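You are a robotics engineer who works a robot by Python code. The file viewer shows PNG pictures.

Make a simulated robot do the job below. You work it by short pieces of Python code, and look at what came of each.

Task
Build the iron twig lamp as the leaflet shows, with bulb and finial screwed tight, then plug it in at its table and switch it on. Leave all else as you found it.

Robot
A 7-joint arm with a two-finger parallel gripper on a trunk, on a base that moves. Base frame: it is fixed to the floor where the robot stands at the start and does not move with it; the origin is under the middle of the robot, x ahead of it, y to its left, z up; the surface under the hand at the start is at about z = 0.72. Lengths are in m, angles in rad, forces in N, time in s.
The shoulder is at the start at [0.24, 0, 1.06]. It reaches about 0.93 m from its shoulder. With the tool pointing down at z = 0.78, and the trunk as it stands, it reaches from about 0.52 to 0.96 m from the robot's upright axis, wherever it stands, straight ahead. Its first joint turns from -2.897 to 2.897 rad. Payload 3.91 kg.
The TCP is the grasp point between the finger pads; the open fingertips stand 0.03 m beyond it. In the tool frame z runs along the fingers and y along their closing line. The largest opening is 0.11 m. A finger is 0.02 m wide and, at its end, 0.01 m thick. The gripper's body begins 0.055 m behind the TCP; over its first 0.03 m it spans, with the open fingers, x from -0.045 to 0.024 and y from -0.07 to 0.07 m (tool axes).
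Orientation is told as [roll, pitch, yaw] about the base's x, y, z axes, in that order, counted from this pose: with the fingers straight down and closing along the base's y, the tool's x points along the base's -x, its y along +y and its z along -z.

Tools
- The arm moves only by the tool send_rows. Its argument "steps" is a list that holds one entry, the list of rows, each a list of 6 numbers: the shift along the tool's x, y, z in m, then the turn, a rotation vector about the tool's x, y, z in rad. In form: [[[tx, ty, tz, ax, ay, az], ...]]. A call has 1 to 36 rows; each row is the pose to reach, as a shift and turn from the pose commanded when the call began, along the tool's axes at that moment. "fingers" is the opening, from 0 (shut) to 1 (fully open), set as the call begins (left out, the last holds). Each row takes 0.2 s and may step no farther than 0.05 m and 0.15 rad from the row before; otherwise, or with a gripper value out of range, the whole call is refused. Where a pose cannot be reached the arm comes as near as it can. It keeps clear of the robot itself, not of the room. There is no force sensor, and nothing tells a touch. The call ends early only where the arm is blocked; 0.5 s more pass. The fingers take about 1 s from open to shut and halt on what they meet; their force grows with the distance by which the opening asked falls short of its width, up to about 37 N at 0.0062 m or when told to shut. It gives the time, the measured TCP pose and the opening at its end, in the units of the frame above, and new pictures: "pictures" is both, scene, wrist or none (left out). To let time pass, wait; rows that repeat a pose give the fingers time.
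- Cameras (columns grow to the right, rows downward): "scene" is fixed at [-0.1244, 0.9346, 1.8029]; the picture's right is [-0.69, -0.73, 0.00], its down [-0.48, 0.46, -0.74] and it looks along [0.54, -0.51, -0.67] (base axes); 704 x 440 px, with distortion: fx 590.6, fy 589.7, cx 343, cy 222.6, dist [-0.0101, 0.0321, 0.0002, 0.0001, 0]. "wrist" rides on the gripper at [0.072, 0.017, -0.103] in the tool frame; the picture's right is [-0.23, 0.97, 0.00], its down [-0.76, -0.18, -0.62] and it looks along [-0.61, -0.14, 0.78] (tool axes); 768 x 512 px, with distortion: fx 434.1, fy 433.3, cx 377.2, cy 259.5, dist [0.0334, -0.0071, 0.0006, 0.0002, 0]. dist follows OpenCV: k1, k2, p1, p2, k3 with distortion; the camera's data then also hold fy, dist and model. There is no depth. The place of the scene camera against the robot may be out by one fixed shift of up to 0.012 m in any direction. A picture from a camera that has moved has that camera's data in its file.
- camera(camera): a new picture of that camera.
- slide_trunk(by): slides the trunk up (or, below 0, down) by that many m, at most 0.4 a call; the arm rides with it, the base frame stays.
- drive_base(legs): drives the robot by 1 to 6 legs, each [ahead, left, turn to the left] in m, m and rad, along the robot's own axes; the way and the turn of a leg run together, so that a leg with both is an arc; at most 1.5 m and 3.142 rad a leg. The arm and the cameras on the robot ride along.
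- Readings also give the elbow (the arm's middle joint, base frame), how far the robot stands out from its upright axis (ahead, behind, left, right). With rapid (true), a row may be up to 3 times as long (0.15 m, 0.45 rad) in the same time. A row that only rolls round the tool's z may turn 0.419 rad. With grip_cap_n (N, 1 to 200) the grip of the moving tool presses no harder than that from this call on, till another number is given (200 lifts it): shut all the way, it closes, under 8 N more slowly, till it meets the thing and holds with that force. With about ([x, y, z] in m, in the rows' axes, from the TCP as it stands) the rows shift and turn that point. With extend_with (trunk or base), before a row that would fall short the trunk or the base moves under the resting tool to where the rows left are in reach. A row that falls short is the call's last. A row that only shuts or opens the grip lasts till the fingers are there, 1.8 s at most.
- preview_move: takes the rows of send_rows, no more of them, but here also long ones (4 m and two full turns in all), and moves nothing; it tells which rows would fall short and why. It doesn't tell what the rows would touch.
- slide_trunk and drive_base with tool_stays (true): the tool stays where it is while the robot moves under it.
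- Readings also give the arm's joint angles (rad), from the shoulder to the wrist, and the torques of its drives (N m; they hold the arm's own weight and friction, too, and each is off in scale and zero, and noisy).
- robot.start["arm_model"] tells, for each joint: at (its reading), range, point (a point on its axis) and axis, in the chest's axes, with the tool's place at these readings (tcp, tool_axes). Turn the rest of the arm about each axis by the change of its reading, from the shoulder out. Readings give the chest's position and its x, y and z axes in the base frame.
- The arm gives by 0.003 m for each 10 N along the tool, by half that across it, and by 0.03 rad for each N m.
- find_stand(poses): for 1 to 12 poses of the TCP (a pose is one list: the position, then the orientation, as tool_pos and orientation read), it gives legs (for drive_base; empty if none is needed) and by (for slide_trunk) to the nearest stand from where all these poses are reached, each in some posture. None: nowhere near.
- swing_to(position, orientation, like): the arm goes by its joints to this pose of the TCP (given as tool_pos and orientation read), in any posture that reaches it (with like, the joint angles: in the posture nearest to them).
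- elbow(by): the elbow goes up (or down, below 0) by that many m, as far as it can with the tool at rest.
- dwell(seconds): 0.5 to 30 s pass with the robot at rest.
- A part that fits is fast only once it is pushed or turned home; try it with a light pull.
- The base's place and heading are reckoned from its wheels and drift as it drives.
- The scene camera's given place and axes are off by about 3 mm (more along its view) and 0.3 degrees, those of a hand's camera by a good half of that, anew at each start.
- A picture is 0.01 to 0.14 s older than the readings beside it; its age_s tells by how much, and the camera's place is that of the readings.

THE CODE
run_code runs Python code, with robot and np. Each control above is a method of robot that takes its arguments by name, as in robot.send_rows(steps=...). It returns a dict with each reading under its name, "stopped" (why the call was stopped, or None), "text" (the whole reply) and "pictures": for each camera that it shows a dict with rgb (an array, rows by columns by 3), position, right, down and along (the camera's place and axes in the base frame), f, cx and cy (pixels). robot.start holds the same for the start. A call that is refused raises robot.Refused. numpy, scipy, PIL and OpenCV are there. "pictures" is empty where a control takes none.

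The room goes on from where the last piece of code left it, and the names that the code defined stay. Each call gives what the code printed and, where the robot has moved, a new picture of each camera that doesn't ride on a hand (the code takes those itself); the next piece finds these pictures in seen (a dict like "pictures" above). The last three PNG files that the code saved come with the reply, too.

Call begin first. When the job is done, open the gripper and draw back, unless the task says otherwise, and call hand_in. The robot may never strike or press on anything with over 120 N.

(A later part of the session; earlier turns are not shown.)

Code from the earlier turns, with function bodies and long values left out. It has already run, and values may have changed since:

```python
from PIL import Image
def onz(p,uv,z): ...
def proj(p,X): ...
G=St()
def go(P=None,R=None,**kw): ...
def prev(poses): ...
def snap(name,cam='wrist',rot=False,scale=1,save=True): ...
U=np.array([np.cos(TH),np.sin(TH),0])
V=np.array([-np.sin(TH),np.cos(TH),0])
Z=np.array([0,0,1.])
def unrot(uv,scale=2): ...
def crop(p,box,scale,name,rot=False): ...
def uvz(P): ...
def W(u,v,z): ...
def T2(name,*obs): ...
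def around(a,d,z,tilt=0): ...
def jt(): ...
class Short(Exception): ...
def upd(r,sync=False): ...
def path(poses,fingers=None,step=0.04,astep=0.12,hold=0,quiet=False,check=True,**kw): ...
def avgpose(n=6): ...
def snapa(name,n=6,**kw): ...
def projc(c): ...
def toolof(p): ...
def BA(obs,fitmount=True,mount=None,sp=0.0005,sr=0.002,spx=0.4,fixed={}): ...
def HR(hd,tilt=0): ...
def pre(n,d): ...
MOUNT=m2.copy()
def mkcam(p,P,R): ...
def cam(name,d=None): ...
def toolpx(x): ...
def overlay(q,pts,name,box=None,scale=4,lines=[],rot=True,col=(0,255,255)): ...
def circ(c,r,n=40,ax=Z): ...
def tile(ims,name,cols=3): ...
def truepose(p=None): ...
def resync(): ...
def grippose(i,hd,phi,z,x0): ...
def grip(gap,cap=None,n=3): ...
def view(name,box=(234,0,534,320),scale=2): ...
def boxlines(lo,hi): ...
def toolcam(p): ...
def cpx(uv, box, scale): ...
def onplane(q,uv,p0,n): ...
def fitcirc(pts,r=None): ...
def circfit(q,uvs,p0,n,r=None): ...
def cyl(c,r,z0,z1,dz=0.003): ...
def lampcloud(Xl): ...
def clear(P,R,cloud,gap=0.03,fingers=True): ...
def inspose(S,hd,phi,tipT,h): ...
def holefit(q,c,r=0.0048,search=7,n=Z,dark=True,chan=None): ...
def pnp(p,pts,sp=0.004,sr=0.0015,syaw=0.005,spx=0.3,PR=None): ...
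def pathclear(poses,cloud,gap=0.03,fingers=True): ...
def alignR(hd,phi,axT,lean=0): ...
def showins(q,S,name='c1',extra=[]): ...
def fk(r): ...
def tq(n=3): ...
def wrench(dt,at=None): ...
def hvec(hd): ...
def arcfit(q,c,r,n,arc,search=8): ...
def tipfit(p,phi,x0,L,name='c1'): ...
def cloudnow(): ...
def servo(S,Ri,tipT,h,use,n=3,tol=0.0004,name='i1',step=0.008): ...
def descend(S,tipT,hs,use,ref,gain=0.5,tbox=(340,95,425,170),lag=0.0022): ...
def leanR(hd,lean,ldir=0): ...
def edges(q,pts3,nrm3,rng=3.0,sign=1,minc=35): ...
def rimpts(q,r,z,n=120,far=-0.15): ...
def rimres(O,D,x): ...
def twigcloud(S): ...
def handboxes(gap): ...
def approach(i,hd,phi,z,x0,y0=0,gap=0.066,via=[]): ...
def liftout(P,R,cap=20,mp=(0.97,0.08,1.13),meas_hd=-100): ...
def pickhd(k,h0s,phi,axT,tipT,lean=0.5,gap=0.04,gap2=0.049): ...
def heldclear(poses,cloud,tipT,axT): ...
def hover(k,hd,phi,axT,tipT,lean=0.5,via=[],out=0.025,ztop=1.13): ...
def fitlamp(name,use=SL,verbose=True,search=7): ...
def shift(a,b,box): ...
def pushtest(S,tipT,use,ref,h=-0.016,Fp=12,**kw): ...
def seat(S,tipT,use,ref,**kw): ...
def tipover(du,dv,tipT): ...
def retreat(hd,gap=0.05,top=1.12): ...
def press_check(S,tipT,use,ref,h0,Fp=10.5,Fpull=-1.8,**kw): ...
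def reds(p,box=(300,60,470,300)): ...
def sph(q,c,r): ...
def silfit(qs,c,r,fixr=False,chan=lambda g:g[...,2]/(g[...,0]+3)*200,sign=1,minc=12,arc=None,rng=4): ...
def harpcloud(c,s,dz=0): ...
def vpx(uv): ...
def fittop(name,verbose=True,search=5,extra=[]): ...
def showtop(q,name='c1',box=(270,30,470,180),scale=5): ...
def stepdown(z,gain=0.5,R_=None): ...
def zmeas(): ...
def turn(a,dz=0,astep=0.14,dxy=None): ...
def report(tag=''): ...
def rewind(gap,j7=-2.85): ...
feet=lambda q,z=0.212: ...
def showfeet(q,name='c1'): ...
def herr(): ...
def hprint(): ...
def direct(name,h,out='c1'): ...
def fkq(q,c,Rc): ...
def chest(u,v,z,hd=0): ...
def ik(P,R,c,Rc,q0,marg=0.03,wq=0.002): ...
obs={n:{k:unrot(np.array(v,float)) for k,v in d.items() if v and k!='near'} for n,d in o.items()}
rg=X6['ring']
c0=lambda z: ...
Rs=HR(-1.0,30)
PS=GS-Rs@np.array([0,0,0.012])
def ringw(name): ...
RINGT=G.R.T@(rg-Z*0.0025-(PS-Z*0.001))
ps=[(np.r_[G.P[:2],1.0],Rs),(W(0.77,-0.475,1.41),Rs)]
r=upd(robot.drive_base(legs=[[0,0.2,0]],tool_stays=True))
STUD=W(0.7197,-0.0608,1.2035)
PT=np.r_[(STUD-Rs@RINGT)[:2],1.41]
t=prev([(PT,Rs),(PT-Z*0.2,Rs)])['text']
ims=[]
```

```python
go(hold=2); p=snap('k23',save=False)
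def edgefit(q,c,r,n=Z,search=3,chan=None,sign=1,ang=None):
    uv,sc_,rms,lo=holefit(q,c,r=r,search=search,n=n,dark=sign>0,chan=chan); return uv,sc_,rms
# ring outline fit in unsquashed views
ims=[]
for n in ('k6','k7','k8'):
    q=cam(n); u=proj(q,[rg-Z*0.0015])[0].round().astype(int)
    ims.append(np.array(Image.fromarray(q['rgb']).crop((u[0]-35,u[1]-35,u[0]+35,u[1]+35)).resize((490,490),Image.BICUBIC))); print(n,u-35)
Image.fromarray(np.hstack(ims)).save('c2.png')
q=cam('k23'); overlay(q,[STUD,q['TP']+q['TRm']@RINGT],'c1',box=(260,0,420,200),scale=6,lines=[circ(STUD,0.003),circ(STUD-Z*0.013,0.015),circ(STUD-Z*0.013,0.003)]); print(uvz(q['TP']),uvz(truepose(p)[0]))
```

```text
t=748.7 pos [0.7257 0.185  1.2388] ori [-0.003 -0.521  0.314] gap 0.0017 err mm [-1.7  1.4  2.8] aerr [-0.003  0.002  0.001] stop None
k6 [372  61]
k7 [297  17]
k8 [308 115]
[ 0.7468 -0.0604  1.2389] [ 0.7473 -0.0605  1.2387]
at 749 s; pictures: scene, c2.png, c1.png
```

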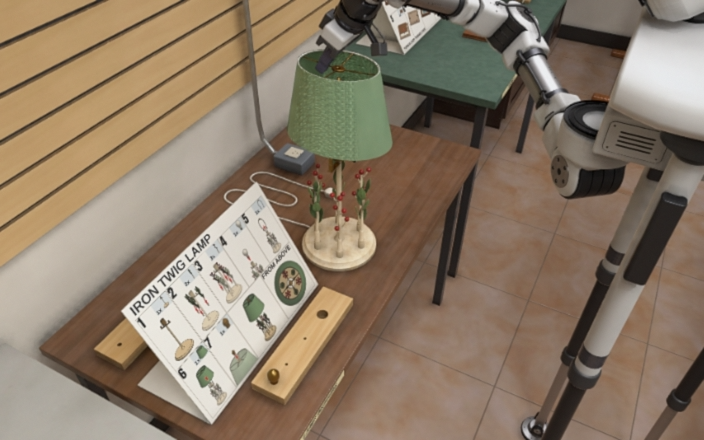

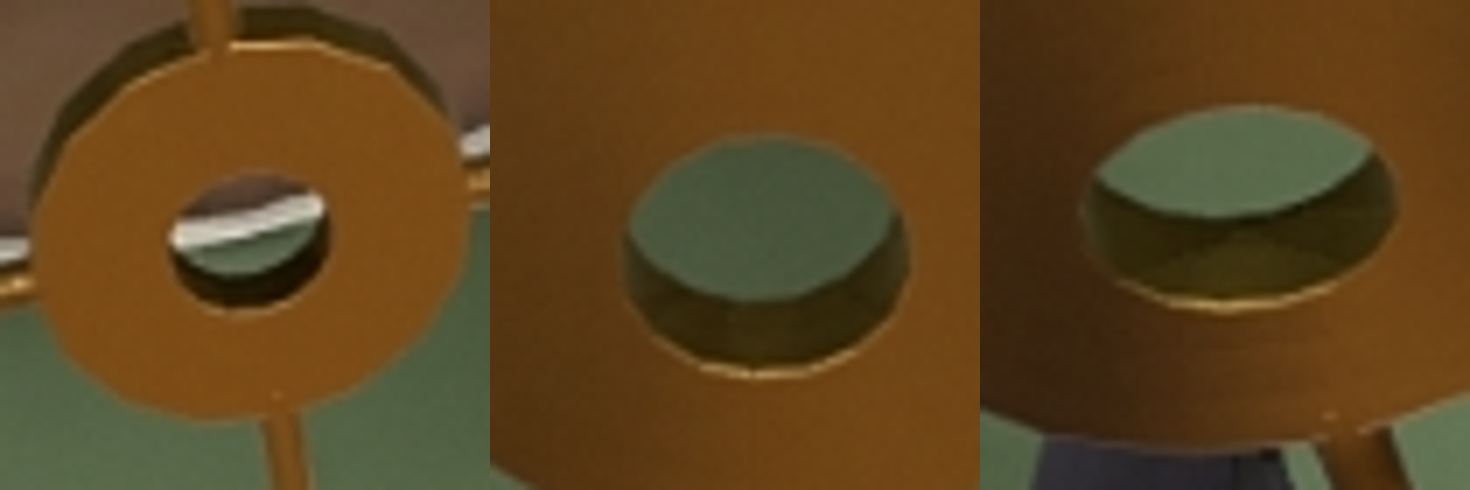

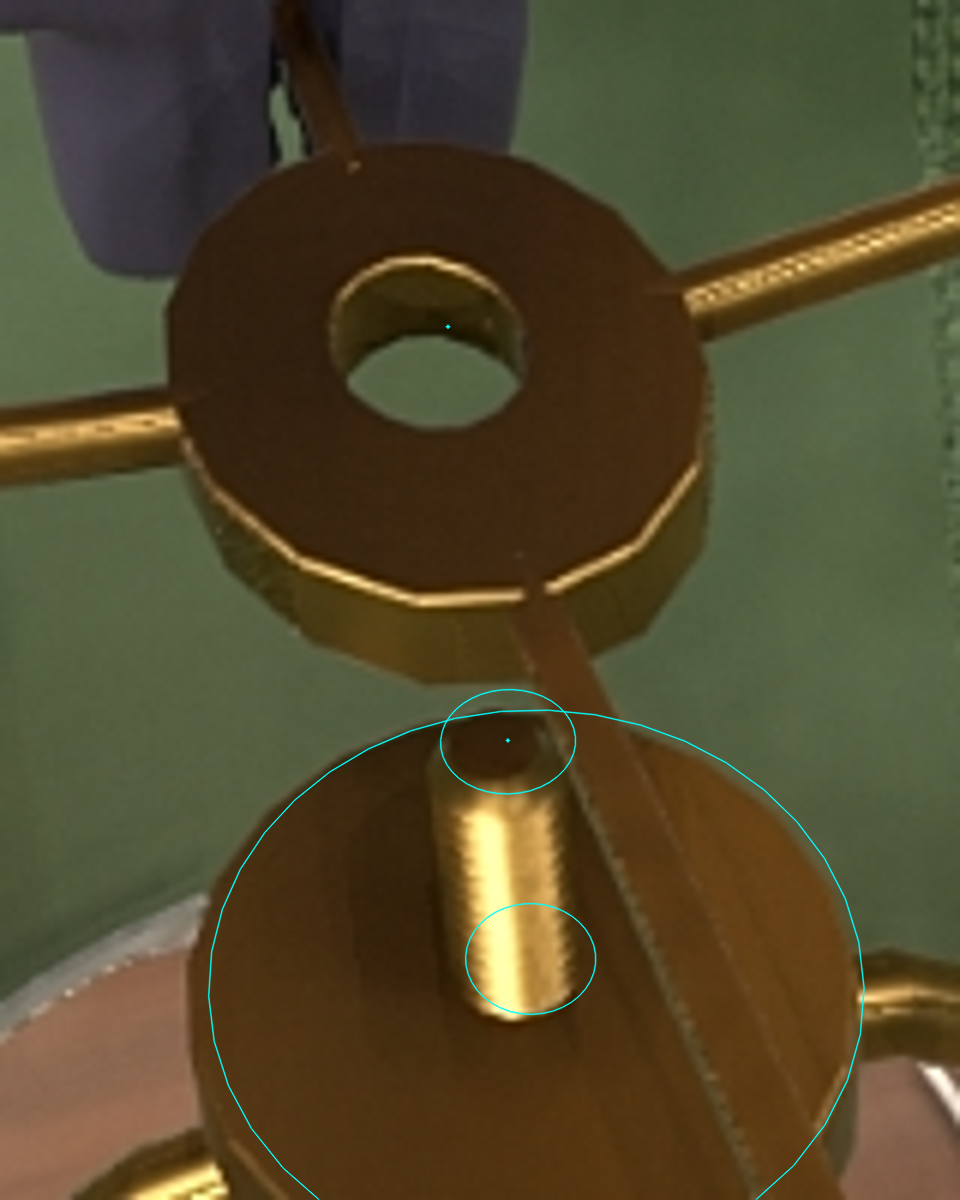

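```python
for n,(a,b),o0 in (('k6',(250,242),(372,61)),('k7',(275,257),(297,17)),('k8',(260,209),(308,115))):
    obs.setdefault(n,{})['ring']=np.array([(a+.5)/7-.5+o0[0],(b+.5)/7-.5+o0[1]])
obs['k7'].update(far=unrot((749,591)),right=unrot((1450,740))); obs['k8'].update(far=unrot((736,46+424)),left=unrot((8,463+424)),right=unrot((1492,131+424)))
m,ds,X6,res=BA(obs,fitmount=False,mount=MOUNT)
print({k:uvz(v).round(4) for k,v in X6.items()}); print({v:np.abs(res[v]).max().round(2) for v in res})
q8=cam('k8',ds['k8']); r8=q8['TRm'].T@(X6['ring']-q8['TP']); print('ring in tool k8',r8)
cp=lambda a,b,box=(260,0,420,200),sc=6:np.array([box[2]-1-((a+.5)/sc-.5),box[3]-1-((b+.5)/sc-.5)])
t=toolcam(G.pics['k23']); up=G.R.T@Z
RT=onplane(t,cp(428,342),r8,up); print('ring now in tool',RT)
q=mkcam(G.pics['k23'],*truepose(G.pics['k23']))
st=onz(q,cp(519,963),1.1905); ringW=q['TP']+q['TRm']@RT; print('stud',uvz(st),'ring',uvz(ringW))
e=ringW-st; e[2]=0
go(G.P-0.8*e-Z*0.013,step=0.005,hold=2); G.t0=tq(2)
p=snap('k24',save=False); q=mkcam(p,*truepose(p)); ringW=q['TP']+q['TRm']@RT; print(uvz(ringW),uvz(st))
overlay(q,[ringW],'c1',box=(260,0,420,200),scale=6,lines=[circ(st,0.016),circ(st,0.003),circ(st+Z*0.013,0.003),circ(np.r_[ringW[:2],st[2]],0.0055)]);
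```

```text
{'far': array([ 0.8706, -0.476 ,  0.8877]), 'gh': array([ 0.9953, -0.315 ,  0.7679]), 'left': array([ 0.7821, -0.387 ,  0.8887]), 'right': array([ 0.7801, -0.5616,  0.8884]), 'ring': array([ 0.7825, -0.4742,  0.8822]), 'sl': array([ 1.0073, -0.3088,  0.7673]), 'sr': array([ 1.0055, -0.3217,  0.7691])}
{'k4': np.float64(0.42), 'k5': np.float64(0.56), 'k6': np.float64(0.43), 'k7': np.float64(0.31), 'k8': np.float64(0.84)}
ring in tool k8 [ 0.0311  0.0002 -0.0047]
ring now in tool [ 0.0315  0.0012 -0.0049]
stud [ 0.7199 -0.0603  1.1905] ring [ 0.7176 -0.0588  1.2273]
t=749.8 pos [0.727  0.185  1.2242] ori [-0.003 -0.519  0.314] gap 0.0017 err mm [-2.6  2.   1.2] aerr [-0.004  0.004  0.001] stop None
[ 0.7194 -0.0599  1.213 ] [ 0.7199 -0.0603  1.1905]
at 750 s; pictures: scene, c1.png
```

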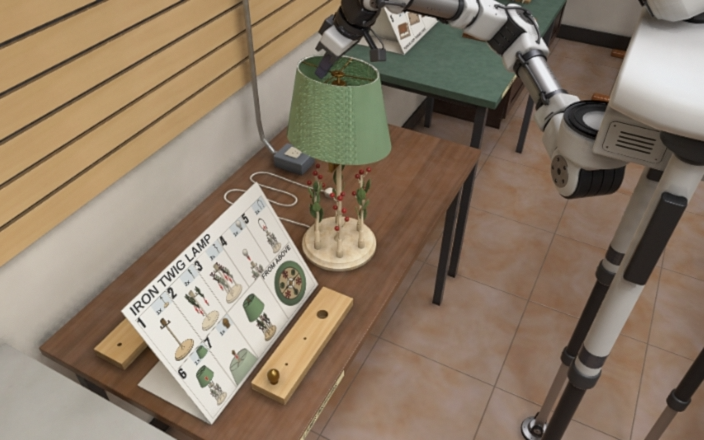

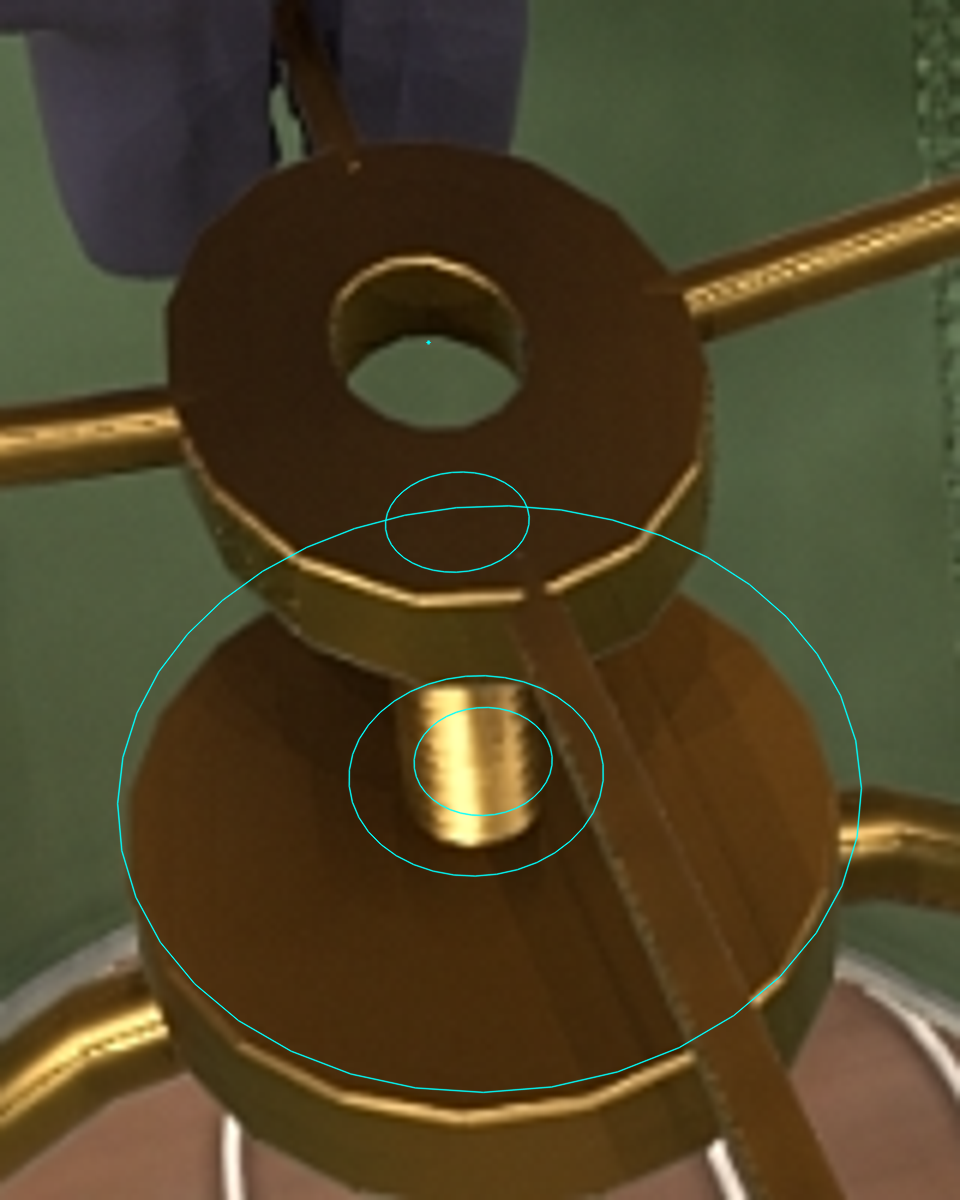

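```python
def sprint(name='k25'):
    F=wrench(tq(2)-G.t0); p=snap(name,save=False); q=mkcam(p,*truepose(p)); rw=q['TP']+q['TRm']@RT
    print('cmd %.4f'%G.P[2],'ring-stud',(uvz(rw-st)*1000).round(1),'F',F[:3],ringw(name),G.r['finger_gap']); return F,q,rw
go(G.P-U*0.0003-Z*0.003,quiet=True,hold=1); sprint()
for i in range(4):
    go(G.P-Z*0.0025,quiet=True,hold=1); F,q,rw=sprint()
    if F[2]>3: break
overlay(q,[rw],'c1',box=(260,30,420,200),scale=6);
```

```text
cmd 1.2200 ring-stud [-1.7 -0.3 19.9] F [0.17 0.08 0.47] (np.int32(108), np.int32(633), np.int32(525)) 0.0017
cmd 1.2175 ring-stud [-0.5  0.6 18. ] F [-0.16 -0.   -0.05] (np.int32(108), np.int32(633), np.int32(525)) 0.0017
cmd 1.2150 ring-stud [-0.3  0.1 14.9] F [-1.01  0.04  0.21] (np.int32(96), np.int32(651), np.int32(555)) 0.0021
cmd 1.2125 ring-stud [-1.6  0.1 12.3] F [-0.32  0.15  0.82] (np.int32(100), np.int32(645), np.int32(545)) 0.0021
cmd 1.2100 ring-stud [-1.2  0.1  9.9] F [-0.21  0.28  0.57] (np.int32(96), np.int32(652), np.int32(556)) 0.0017
at 756 s; pictures: scene, c1.png
```

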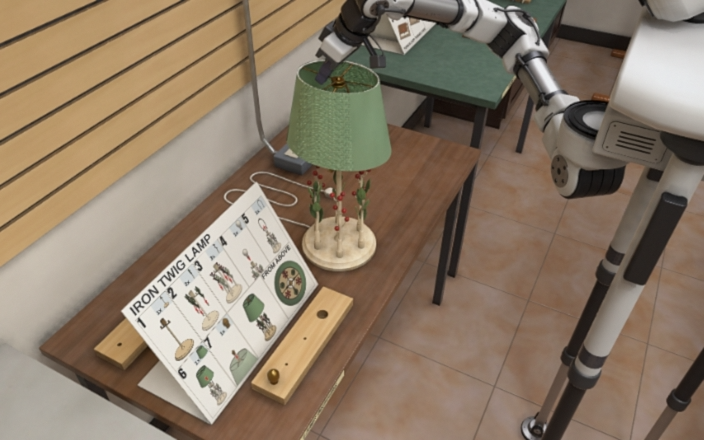

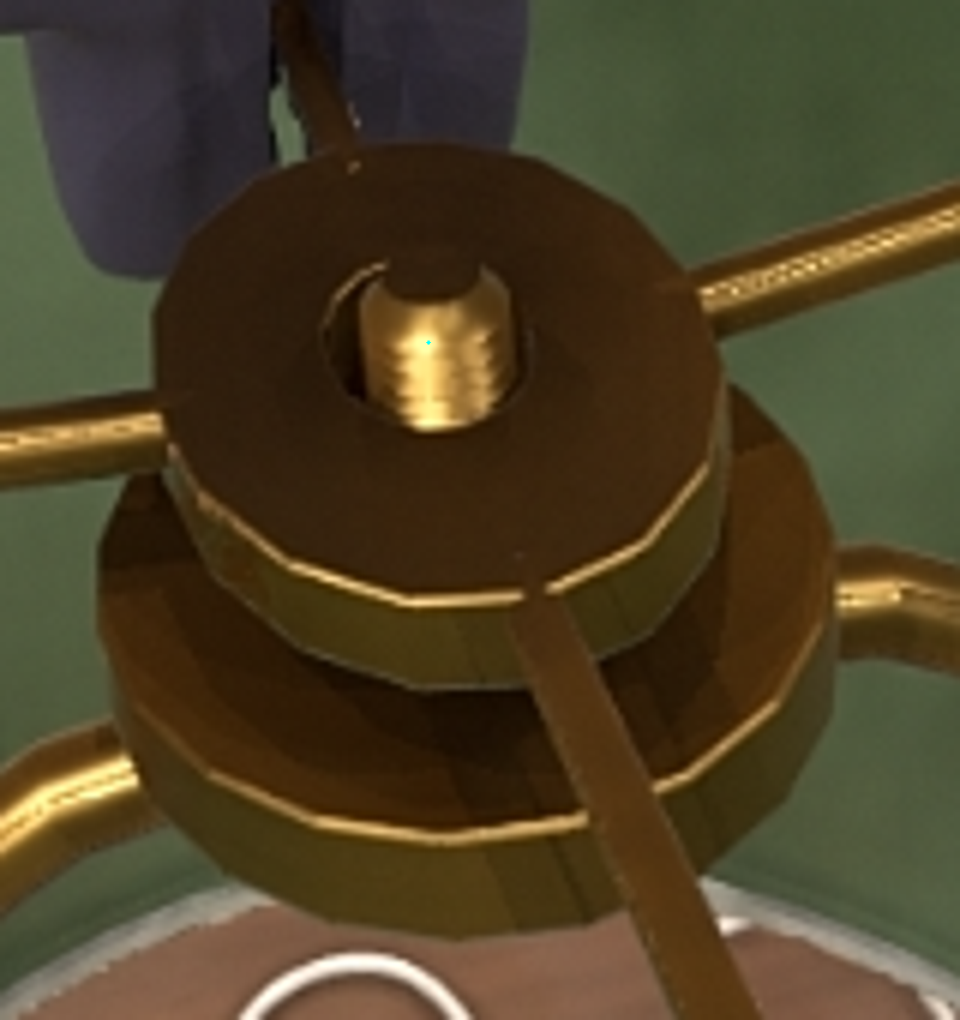

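```python
for i in range(6):
    go(G.P-Z*0.0015,quiet=True,hold=1); F,q,rw=sprint()
    if F[2]>3.5: break
overlay(q,[rw],'c1',box=(260,30,420,200),scale=6);
```

```text
cmd 1.2085 ring-stud [-1.1 -0.1  8.5] F [0.01 0.23 0.63] (np.int32(100), np.int32(645), np.int32(545)) 0.0017
cmd 1.2070 ring-stud [-1.6  0.4  6.5] F [-0.01  0.17  0.64] (np.int32(99), np.int32(647), np.int32(548)) 0.002
cmd 1.2055 ring-stud [-1.3 -0.2  6. ] F [-0.13  0.04  0.29] (np.int32(102), np.int32(643), np.int32(541)) 0.002
cmd 1.2040 ring-stud [-1.3 -0.3  5.9] F [1.54 0.16 5.27] (np.int32(103), np.int32(641), np.int32(538)) 0.002
at 761 s; pictures: scene, c1.png
```

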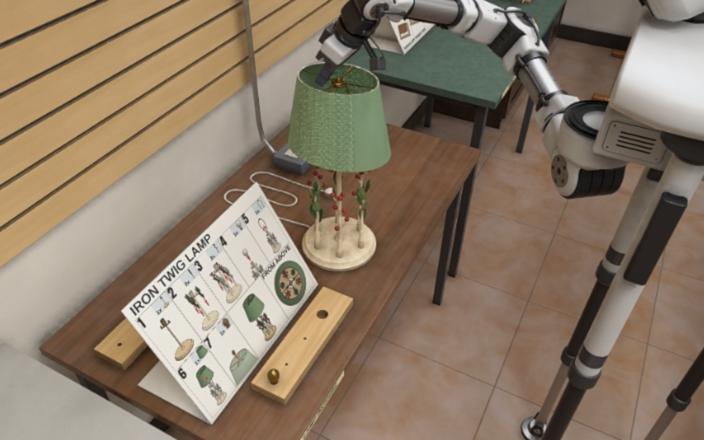

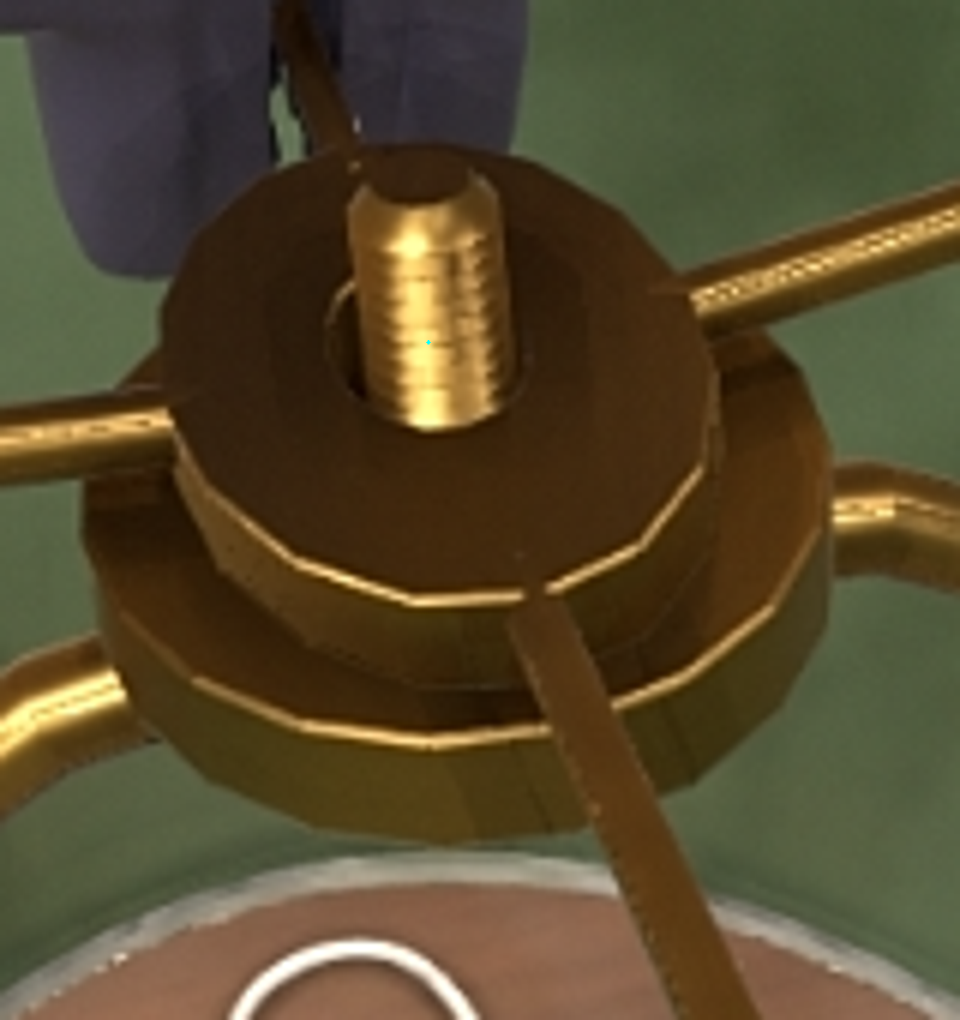

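```python
go(G.P+Z*0.0025,quiet=True,hold=1); F,q,rw=sprint()
go(G.P+W(-0.001,-0.0005,0),quiet=True,hold=1); F,q,rw=sprint(); a=overlay(q,[rw],None,box=(260,50,420,200),scale=5)
for i in range(5):
    go(G.P-Z*0.001,quiet=True,hold=1); F,q,rw=sprint()
    if F[2]>6: break
b=overlay(q,[rw],None,box=(260,50,420,200),scale=5); Image.fromarray(np.hstack([a,b])).save('c1.png')
```

```text
cmd 1.2065 ring-stud [-1.4 -1.   5.1] F [0.51 0.09 0.14] (np.int32(103), np.int32(642), np.int32(539)) 0.002
cmd 1.2065 ring-stud [-1.4 -1.   5.1] F [0.31 0.17 0.63] (np.int32(107), np.int32(636), np.int32(529)) 0.0019
cmd 1.2055 ring-stud [-2.1 -1.2  5.2] F [1.24 0.18 4.12] (np.int32(101), np.int32(645), np.int32(544)) 0.002
cmd 1.2045 ring-stud [-2.1 -1.2  5.2] F [1.93 0.47 6.32] (np.int32(99), np.int32(647), np.int32(548)) 0.002
at 765 s; pictures: scene, c1.png
```

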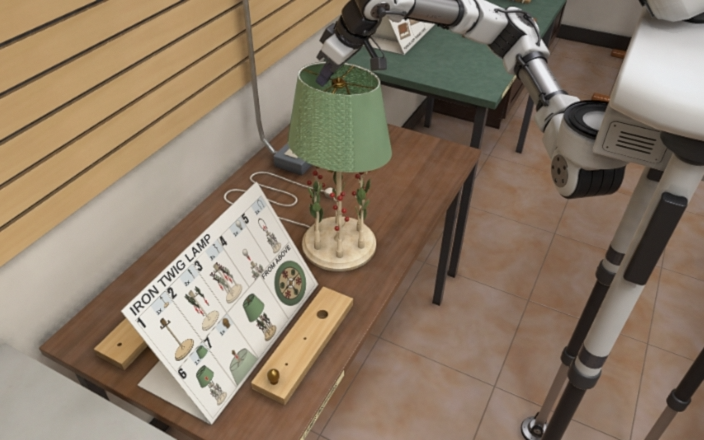

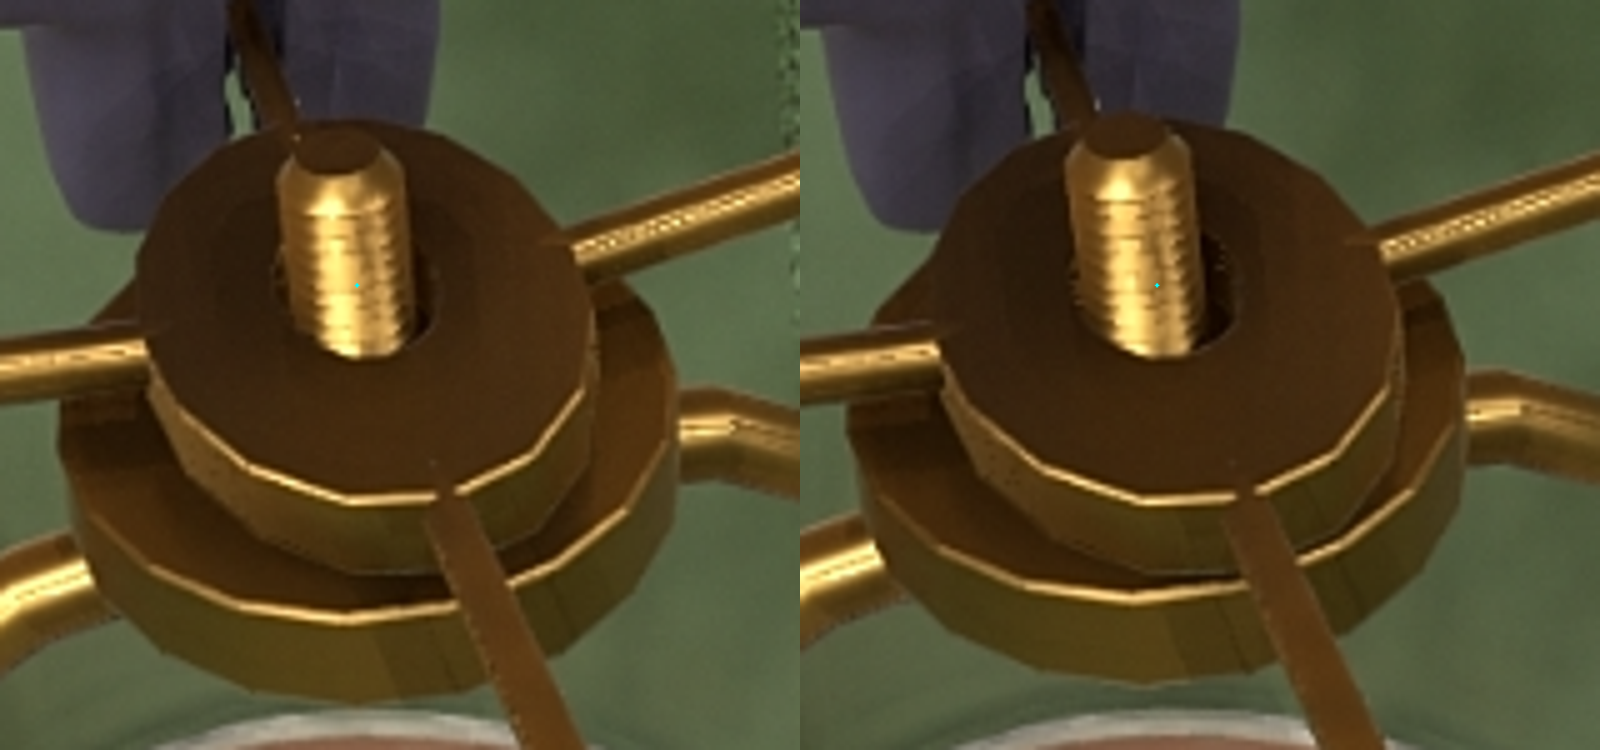

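```python
go(G.P+Z*0.0018+V*0.0006,quiet=True,hold=1); F,q,rw=sprint()
grip(0.0,cap=4,n=4); sprint()
grip(0.0,cap=1.5,n=6); sprint()
grip(0.0,cap=1,n=6); F,q,rw=sprint(); a=overlay(q,[rw],None,box=(260,50,420,200),scale=5)
grip(0.012,n=5); F,q,rw=sprint(); b=overlay(q,[rw],None,box=(260,50,420,200),scale=5); Image.fromarray(np.hstack([a,b])).save('c1.png')
snap('k26',rot=True,scale=1.5);
```

```text
cmd 1.2063 ring-stud [-2.   0.8  5. ] F [0.95 0.01 2.77] (np.int32(103), np.int32(641), np.int32(538)) 0.002
gap asked 0.0 got 0.0023 None
cmd 1.2063 ring-stud [-2.   0.8  5. ] F [0.45 0.16 1.97] (np.int32(98), np.int32(647), np.int32(549)) 0.0023
gap asked 0.0 got 0.0023 None
cmd 1.2063 ring-stud [-1.9  0.8  5. ] F [0.17 0.17 1.87] (np.int32(91), np.int32(660), np.int32(569)) 0.0024
gap asked 0.0 got 0.0024 None
cmd 1.2063 ring-stud [-1.9  0.8  5. ] F [0.81 0.24 2.06] (np.int32(86), np.int32(666), np.int32(580)) 0.0024
gap asked 0.012 got 0.0123 None
cmd 1.2063 ring-stud [-2.   0.7  5. ] F [0.69 0.18 2.06] (np.int32(51), np.int32(720), np.int32(669)) 0.0123
at 774 s; pictures: scene, c1.png, k26.png
```

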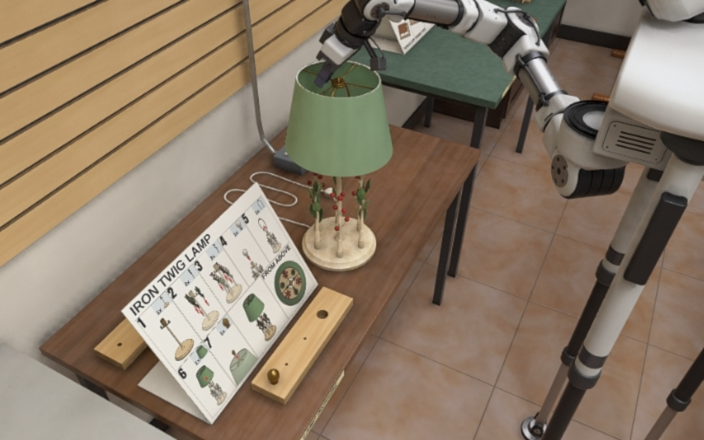

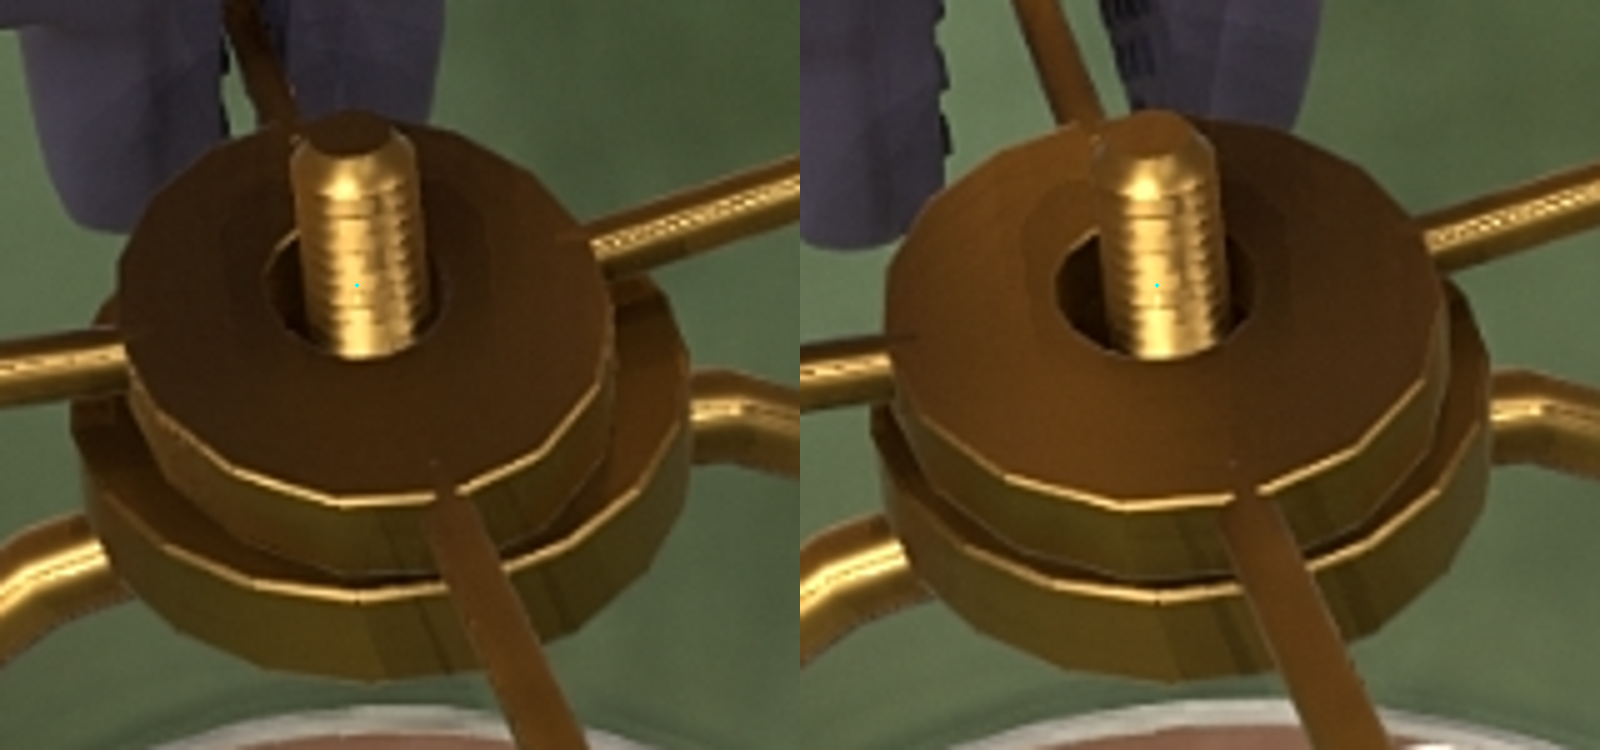

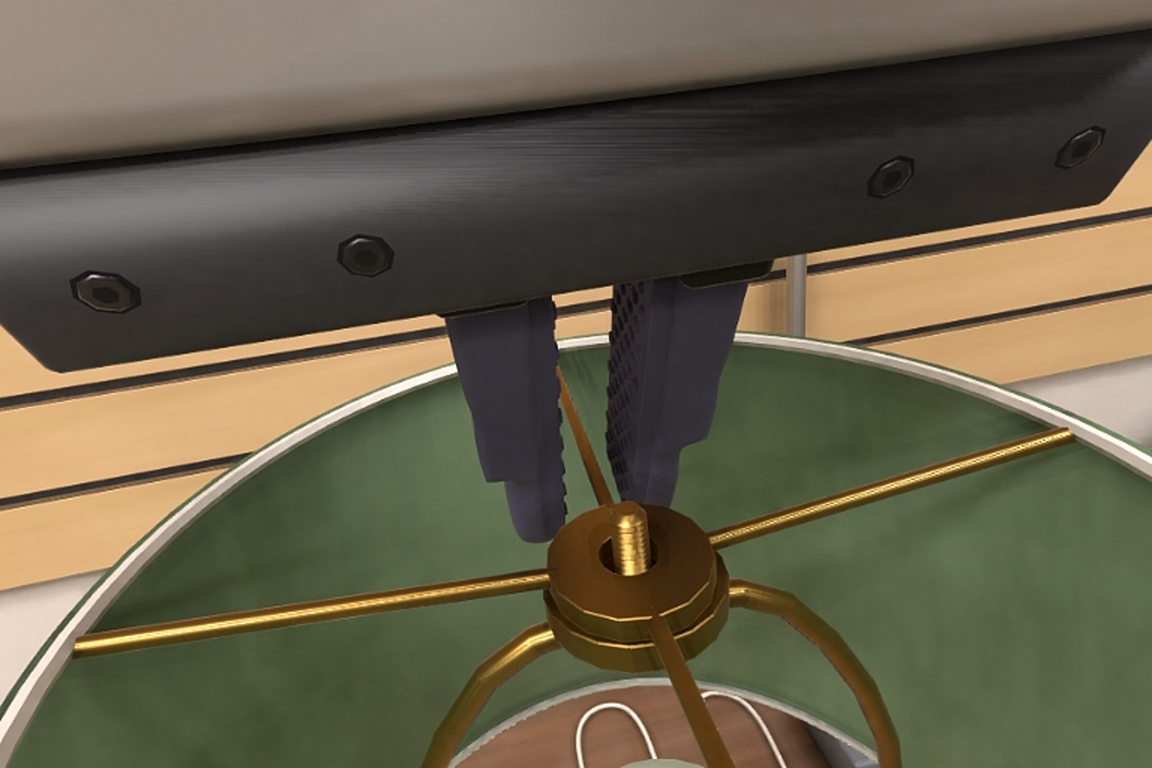

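```python
grip(0.007,cap=8,n=3)
grip(0.0027,n=5); F,q,rw=sprint()
grip(0.012,n=5); F,q,rw=sprint()
snap('k27',rot=True,scale=1.5);
```

```text
gap asked 0.007 got 0.0075 None
gap asked 0.0027 got 0.003 None
cmd 1.2063 ring-stud [-1.9  0.7  5.1] F [0.89 0.37 2.2 ] (np.int32(41), np.int32(735), np.int32(694)) 0.003
gap asked 0.012 got 0.0118 None
cmd 1.2063 ring-stud [-2.   0.7  5. ] F [0.97 0.26 2.37] (np.int32(31), np.int32(751), np.int32(720)) 0.0118
at 780 s; pictures: scene, k27.png
```

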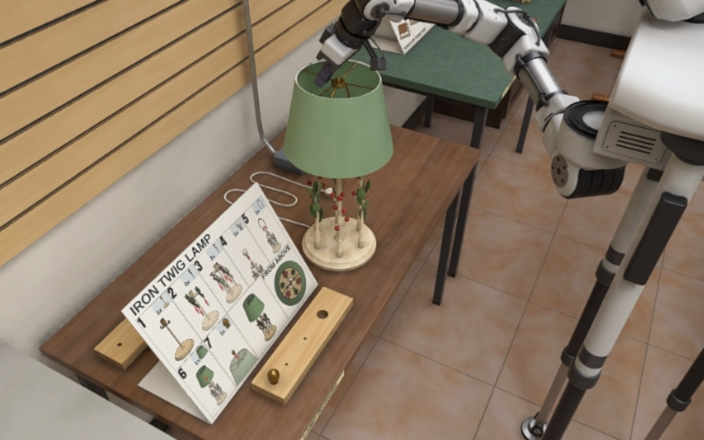

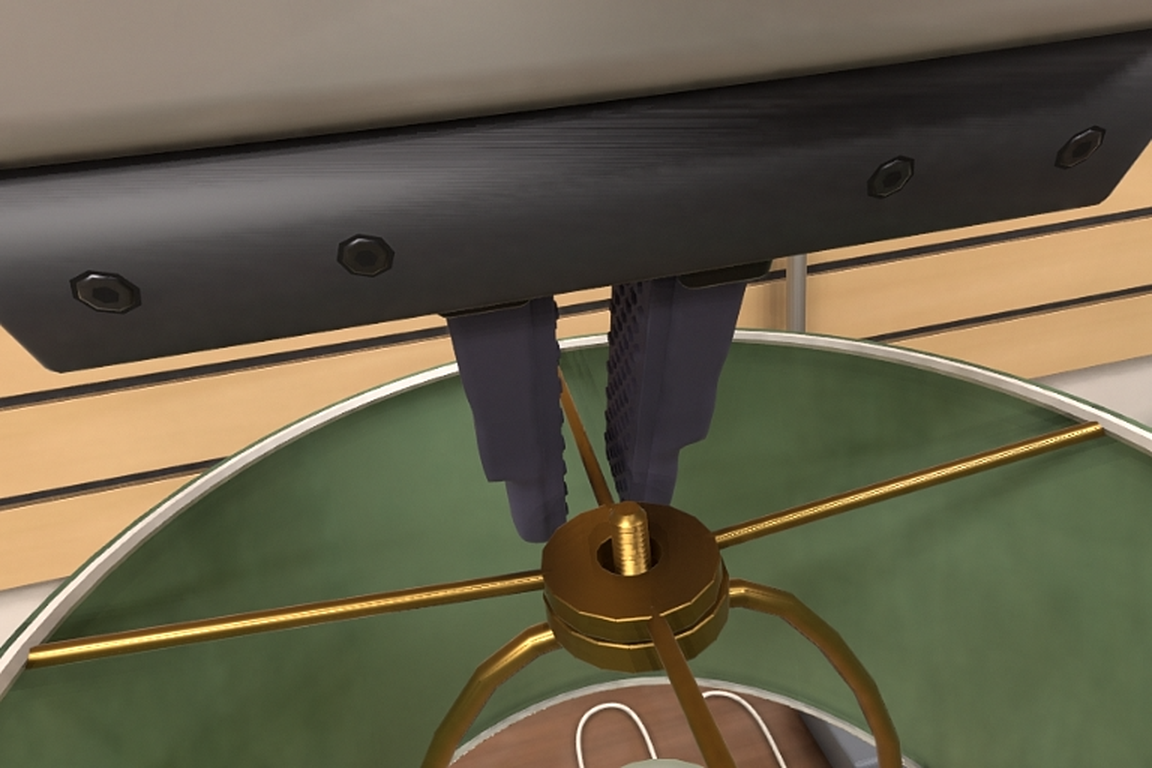

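```python
grip(0.007,cap=8,n=3)
grip(0.0031,n=5); F,q,rw=sprint()
grip(0.014,n=5); F,q,rw=sprint()
snap('f0',save=False)
go(G.P+Z*0.035,step=0.008); snap('f1',save=False)
grip(0.05,cap=200)
go(W(0.715,-0.0608,1.26),HR(-30,6),step=0.015,astep=0.08); jt(); snap('f2',rot=True,scale=2)
go(W(0.72,-0.0608,1.255),HR(-100,3),step=0.015); jt(); snap('f3',rot=True,scale=2);
```

```text
gap asked 0.007 got 0.0078 None
gap asked 0.0031 got 0.0034 None
cmd 1.2063 ring-stud [-2.   0.7  5. ] F [0.59 0.42 2.16] (np.int32(22), np.int32(766), np.int32(744)) 0.0031
gap asked 0.014 got 0.0138 None
cmd 1.2063 ring-stud [-2.   0.7  5. ] F [0.47 0.39 2.11] (np.int32(21), np.int32(768), np.int32(747)) 0.0138
t=786.8 pos [0.7265 0.1842 1.2426] ori [-0.003 -0.523  0.314] gap 0.0138 err mm [-1.8  1.5  1.3] aerr [-0.003 -0.     0.001] stop None
gap asked 0.05 got 0.0501 None
t=790.2 pos [0.6941 0.1731 1.262 ] ori [-0.001 -0.101 -0.194] gap 0.0501 err mm [-2.2 -0.4  2. ] aerr [-0.     0.004  0.   ] stop None
q [ 0.754  1.993 -1.154  1.428 -1.279  1.988 -1.808] elbow uvz [ 0.4604 -0.2657  1.3039] roll room [4.887, -1.222]
t=792.8 pos [0.6985 0.1754 1.2553] ori [ 0.002 -0.053 -1.416] gap 0.0501 err mm [-2.5  0.3  0.3] aerr [-0.    -0.002  0.   ] stop None
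q [ 0.737  2.089 -1.311  1.337 -1.134  1.953 -0.653] elbow uvz [ 0.4531 -0.2537  1.3258] roll room [3.665, -2.269]
at 793 s; pictures: scene, f2.png, f3.png
```

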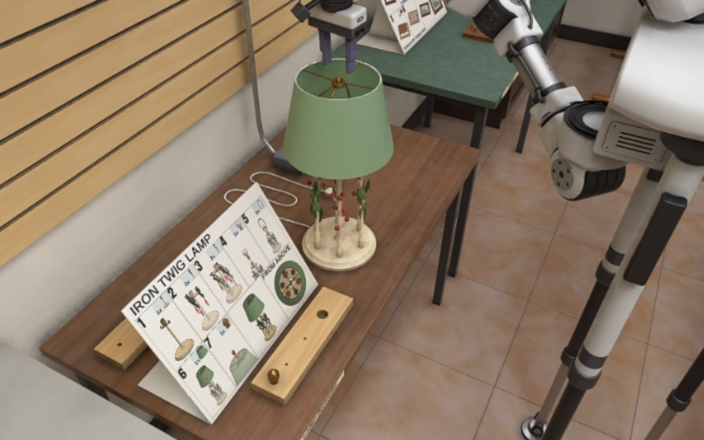

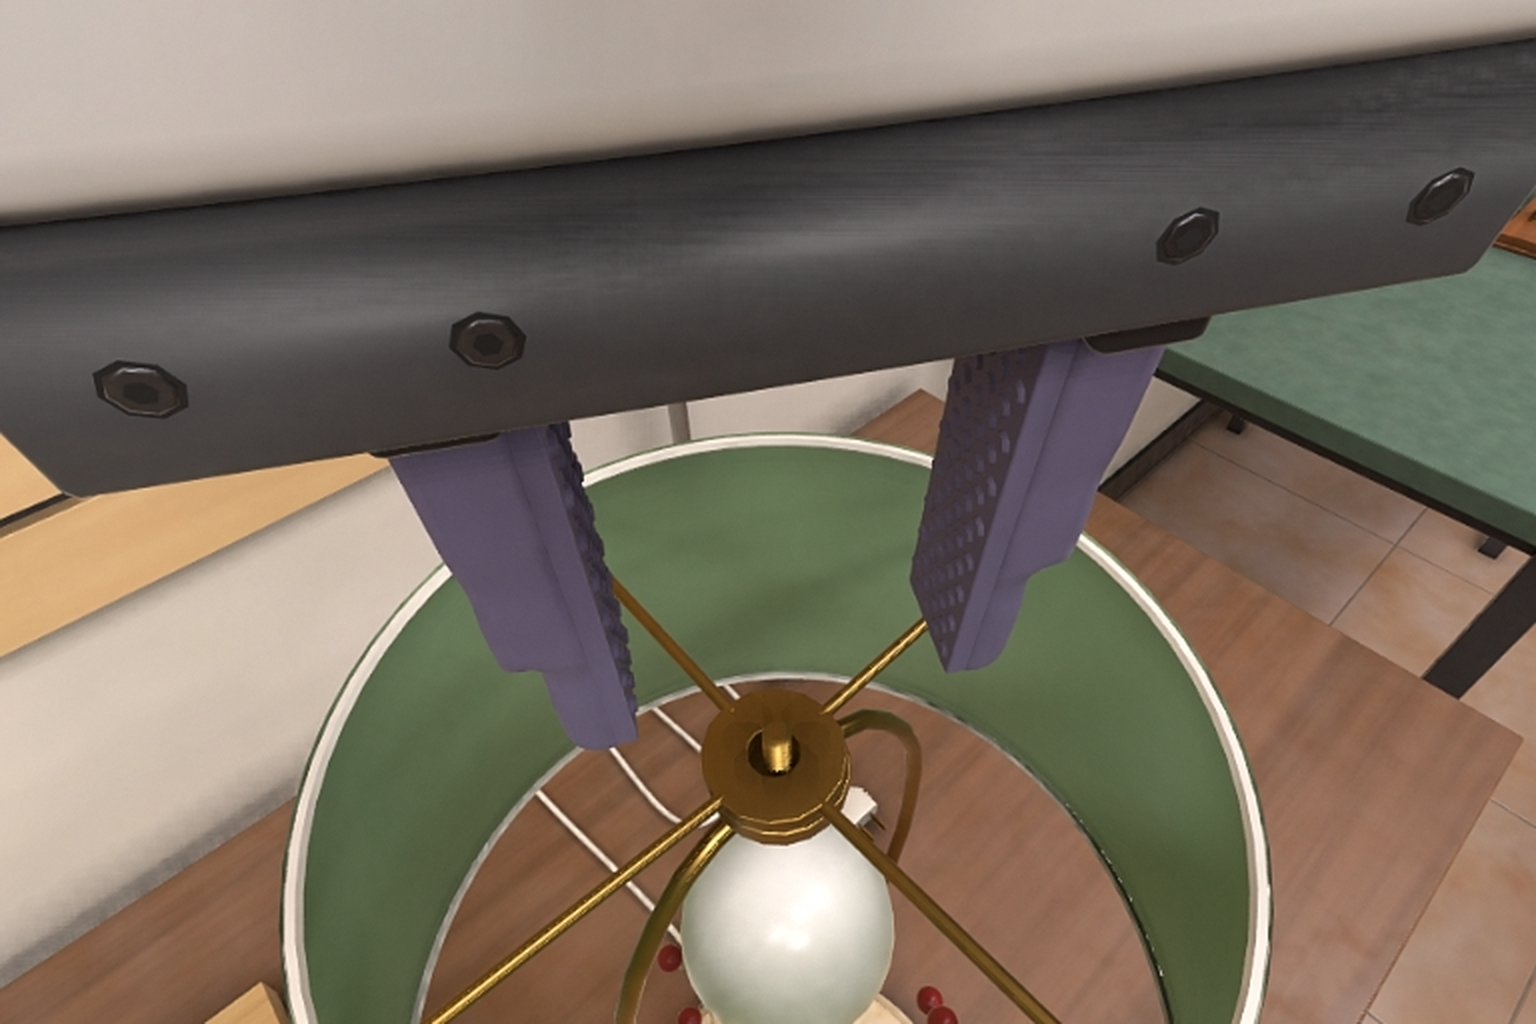

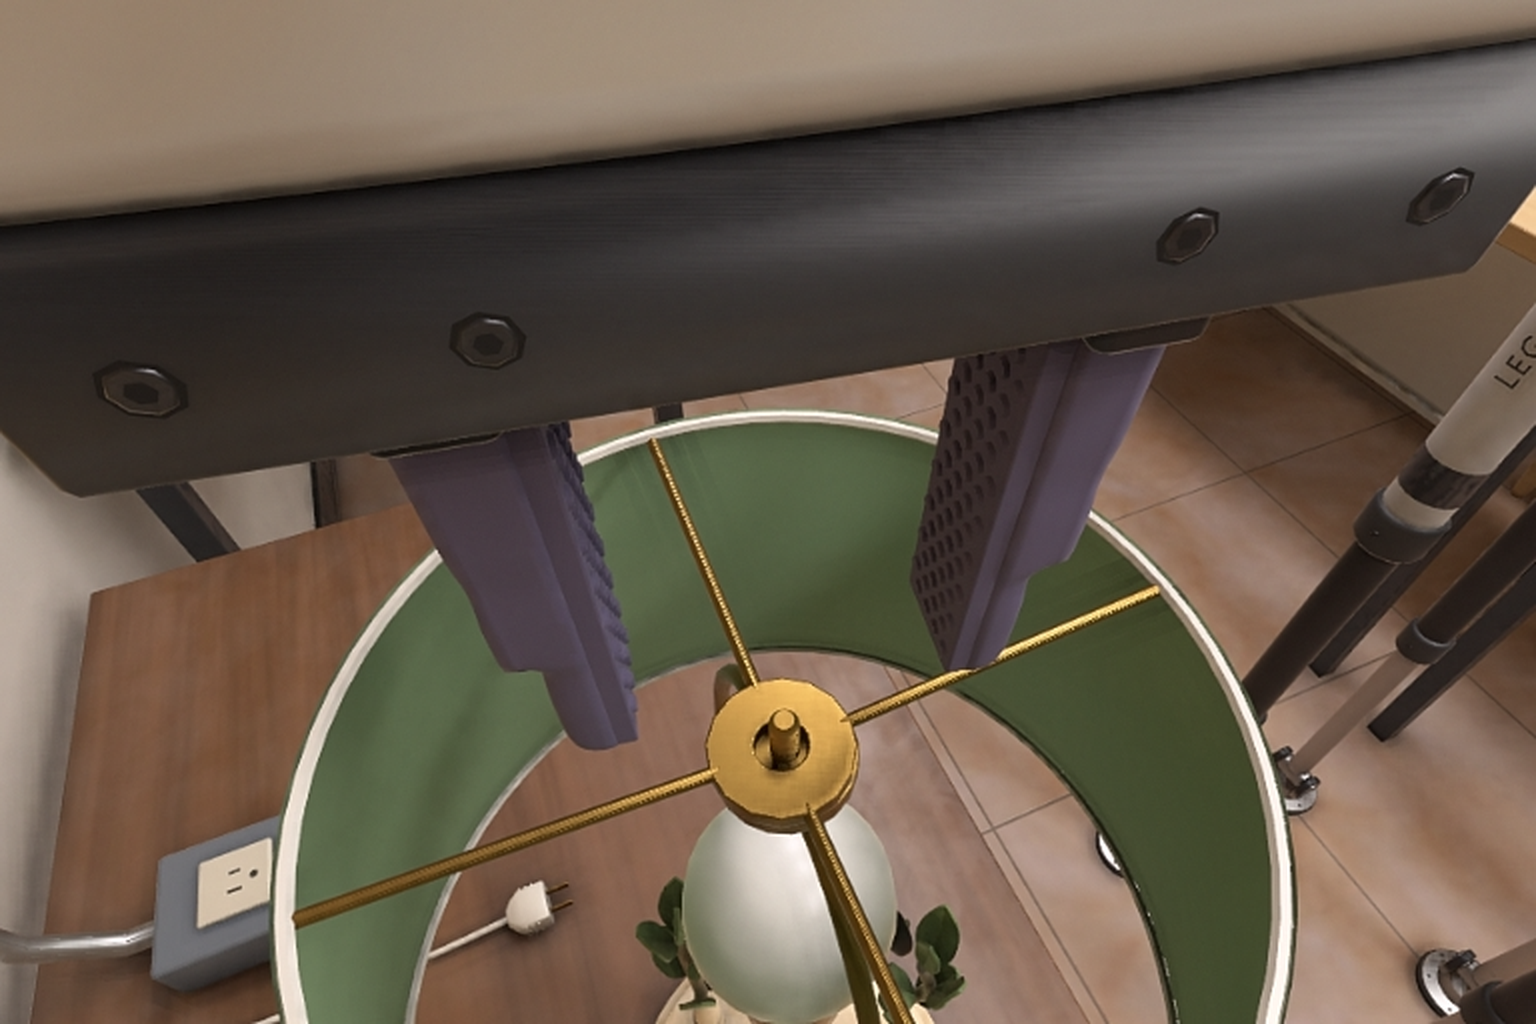

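```python
go(W(0.72,-0.0608,1.245),HR(-200,0),step=0.015); jt(); snap('f4',save=False)
ims=[];org={}
for n in ('f0','f1','f2','f3','f4'):
    q=cam(n); u=proj(q,[STUD-Z*0.004])[0].round().astype(int); h=26 if n!='f0' else 39; sc=512//(2*h)+1
    org[n]=(u[0]-h,u[1]-h,u[0]+h,u[1]+h)
    ims.append(np.array(Image.fromarray(q['rgb']).crop(org[n]).resize((520,520),Image.BICUBIC)))
ims.append(ims[0]*0)
Image.fromarray(np.vstack([np.hstack(ims[:3]),np.hstack(ims[3:])])).save('c1.png')
```

```text
t=796.3 pos [0.6983 0.1759 1.2453] ori [0.001 0.002 3.123] gap 0.0501 err mm [-2.7  0.8  0.3] aerr [-0.001 -0.002  0.001] stop None
q [ 0.78   2.114 -1.349  1.372 -1.061  1.864  1.077] elbow uvz [ 0.4411 -0.263   1.3312] roll room [1.92, -4.014]
at 796 s; pictures: scene, c1.png
```

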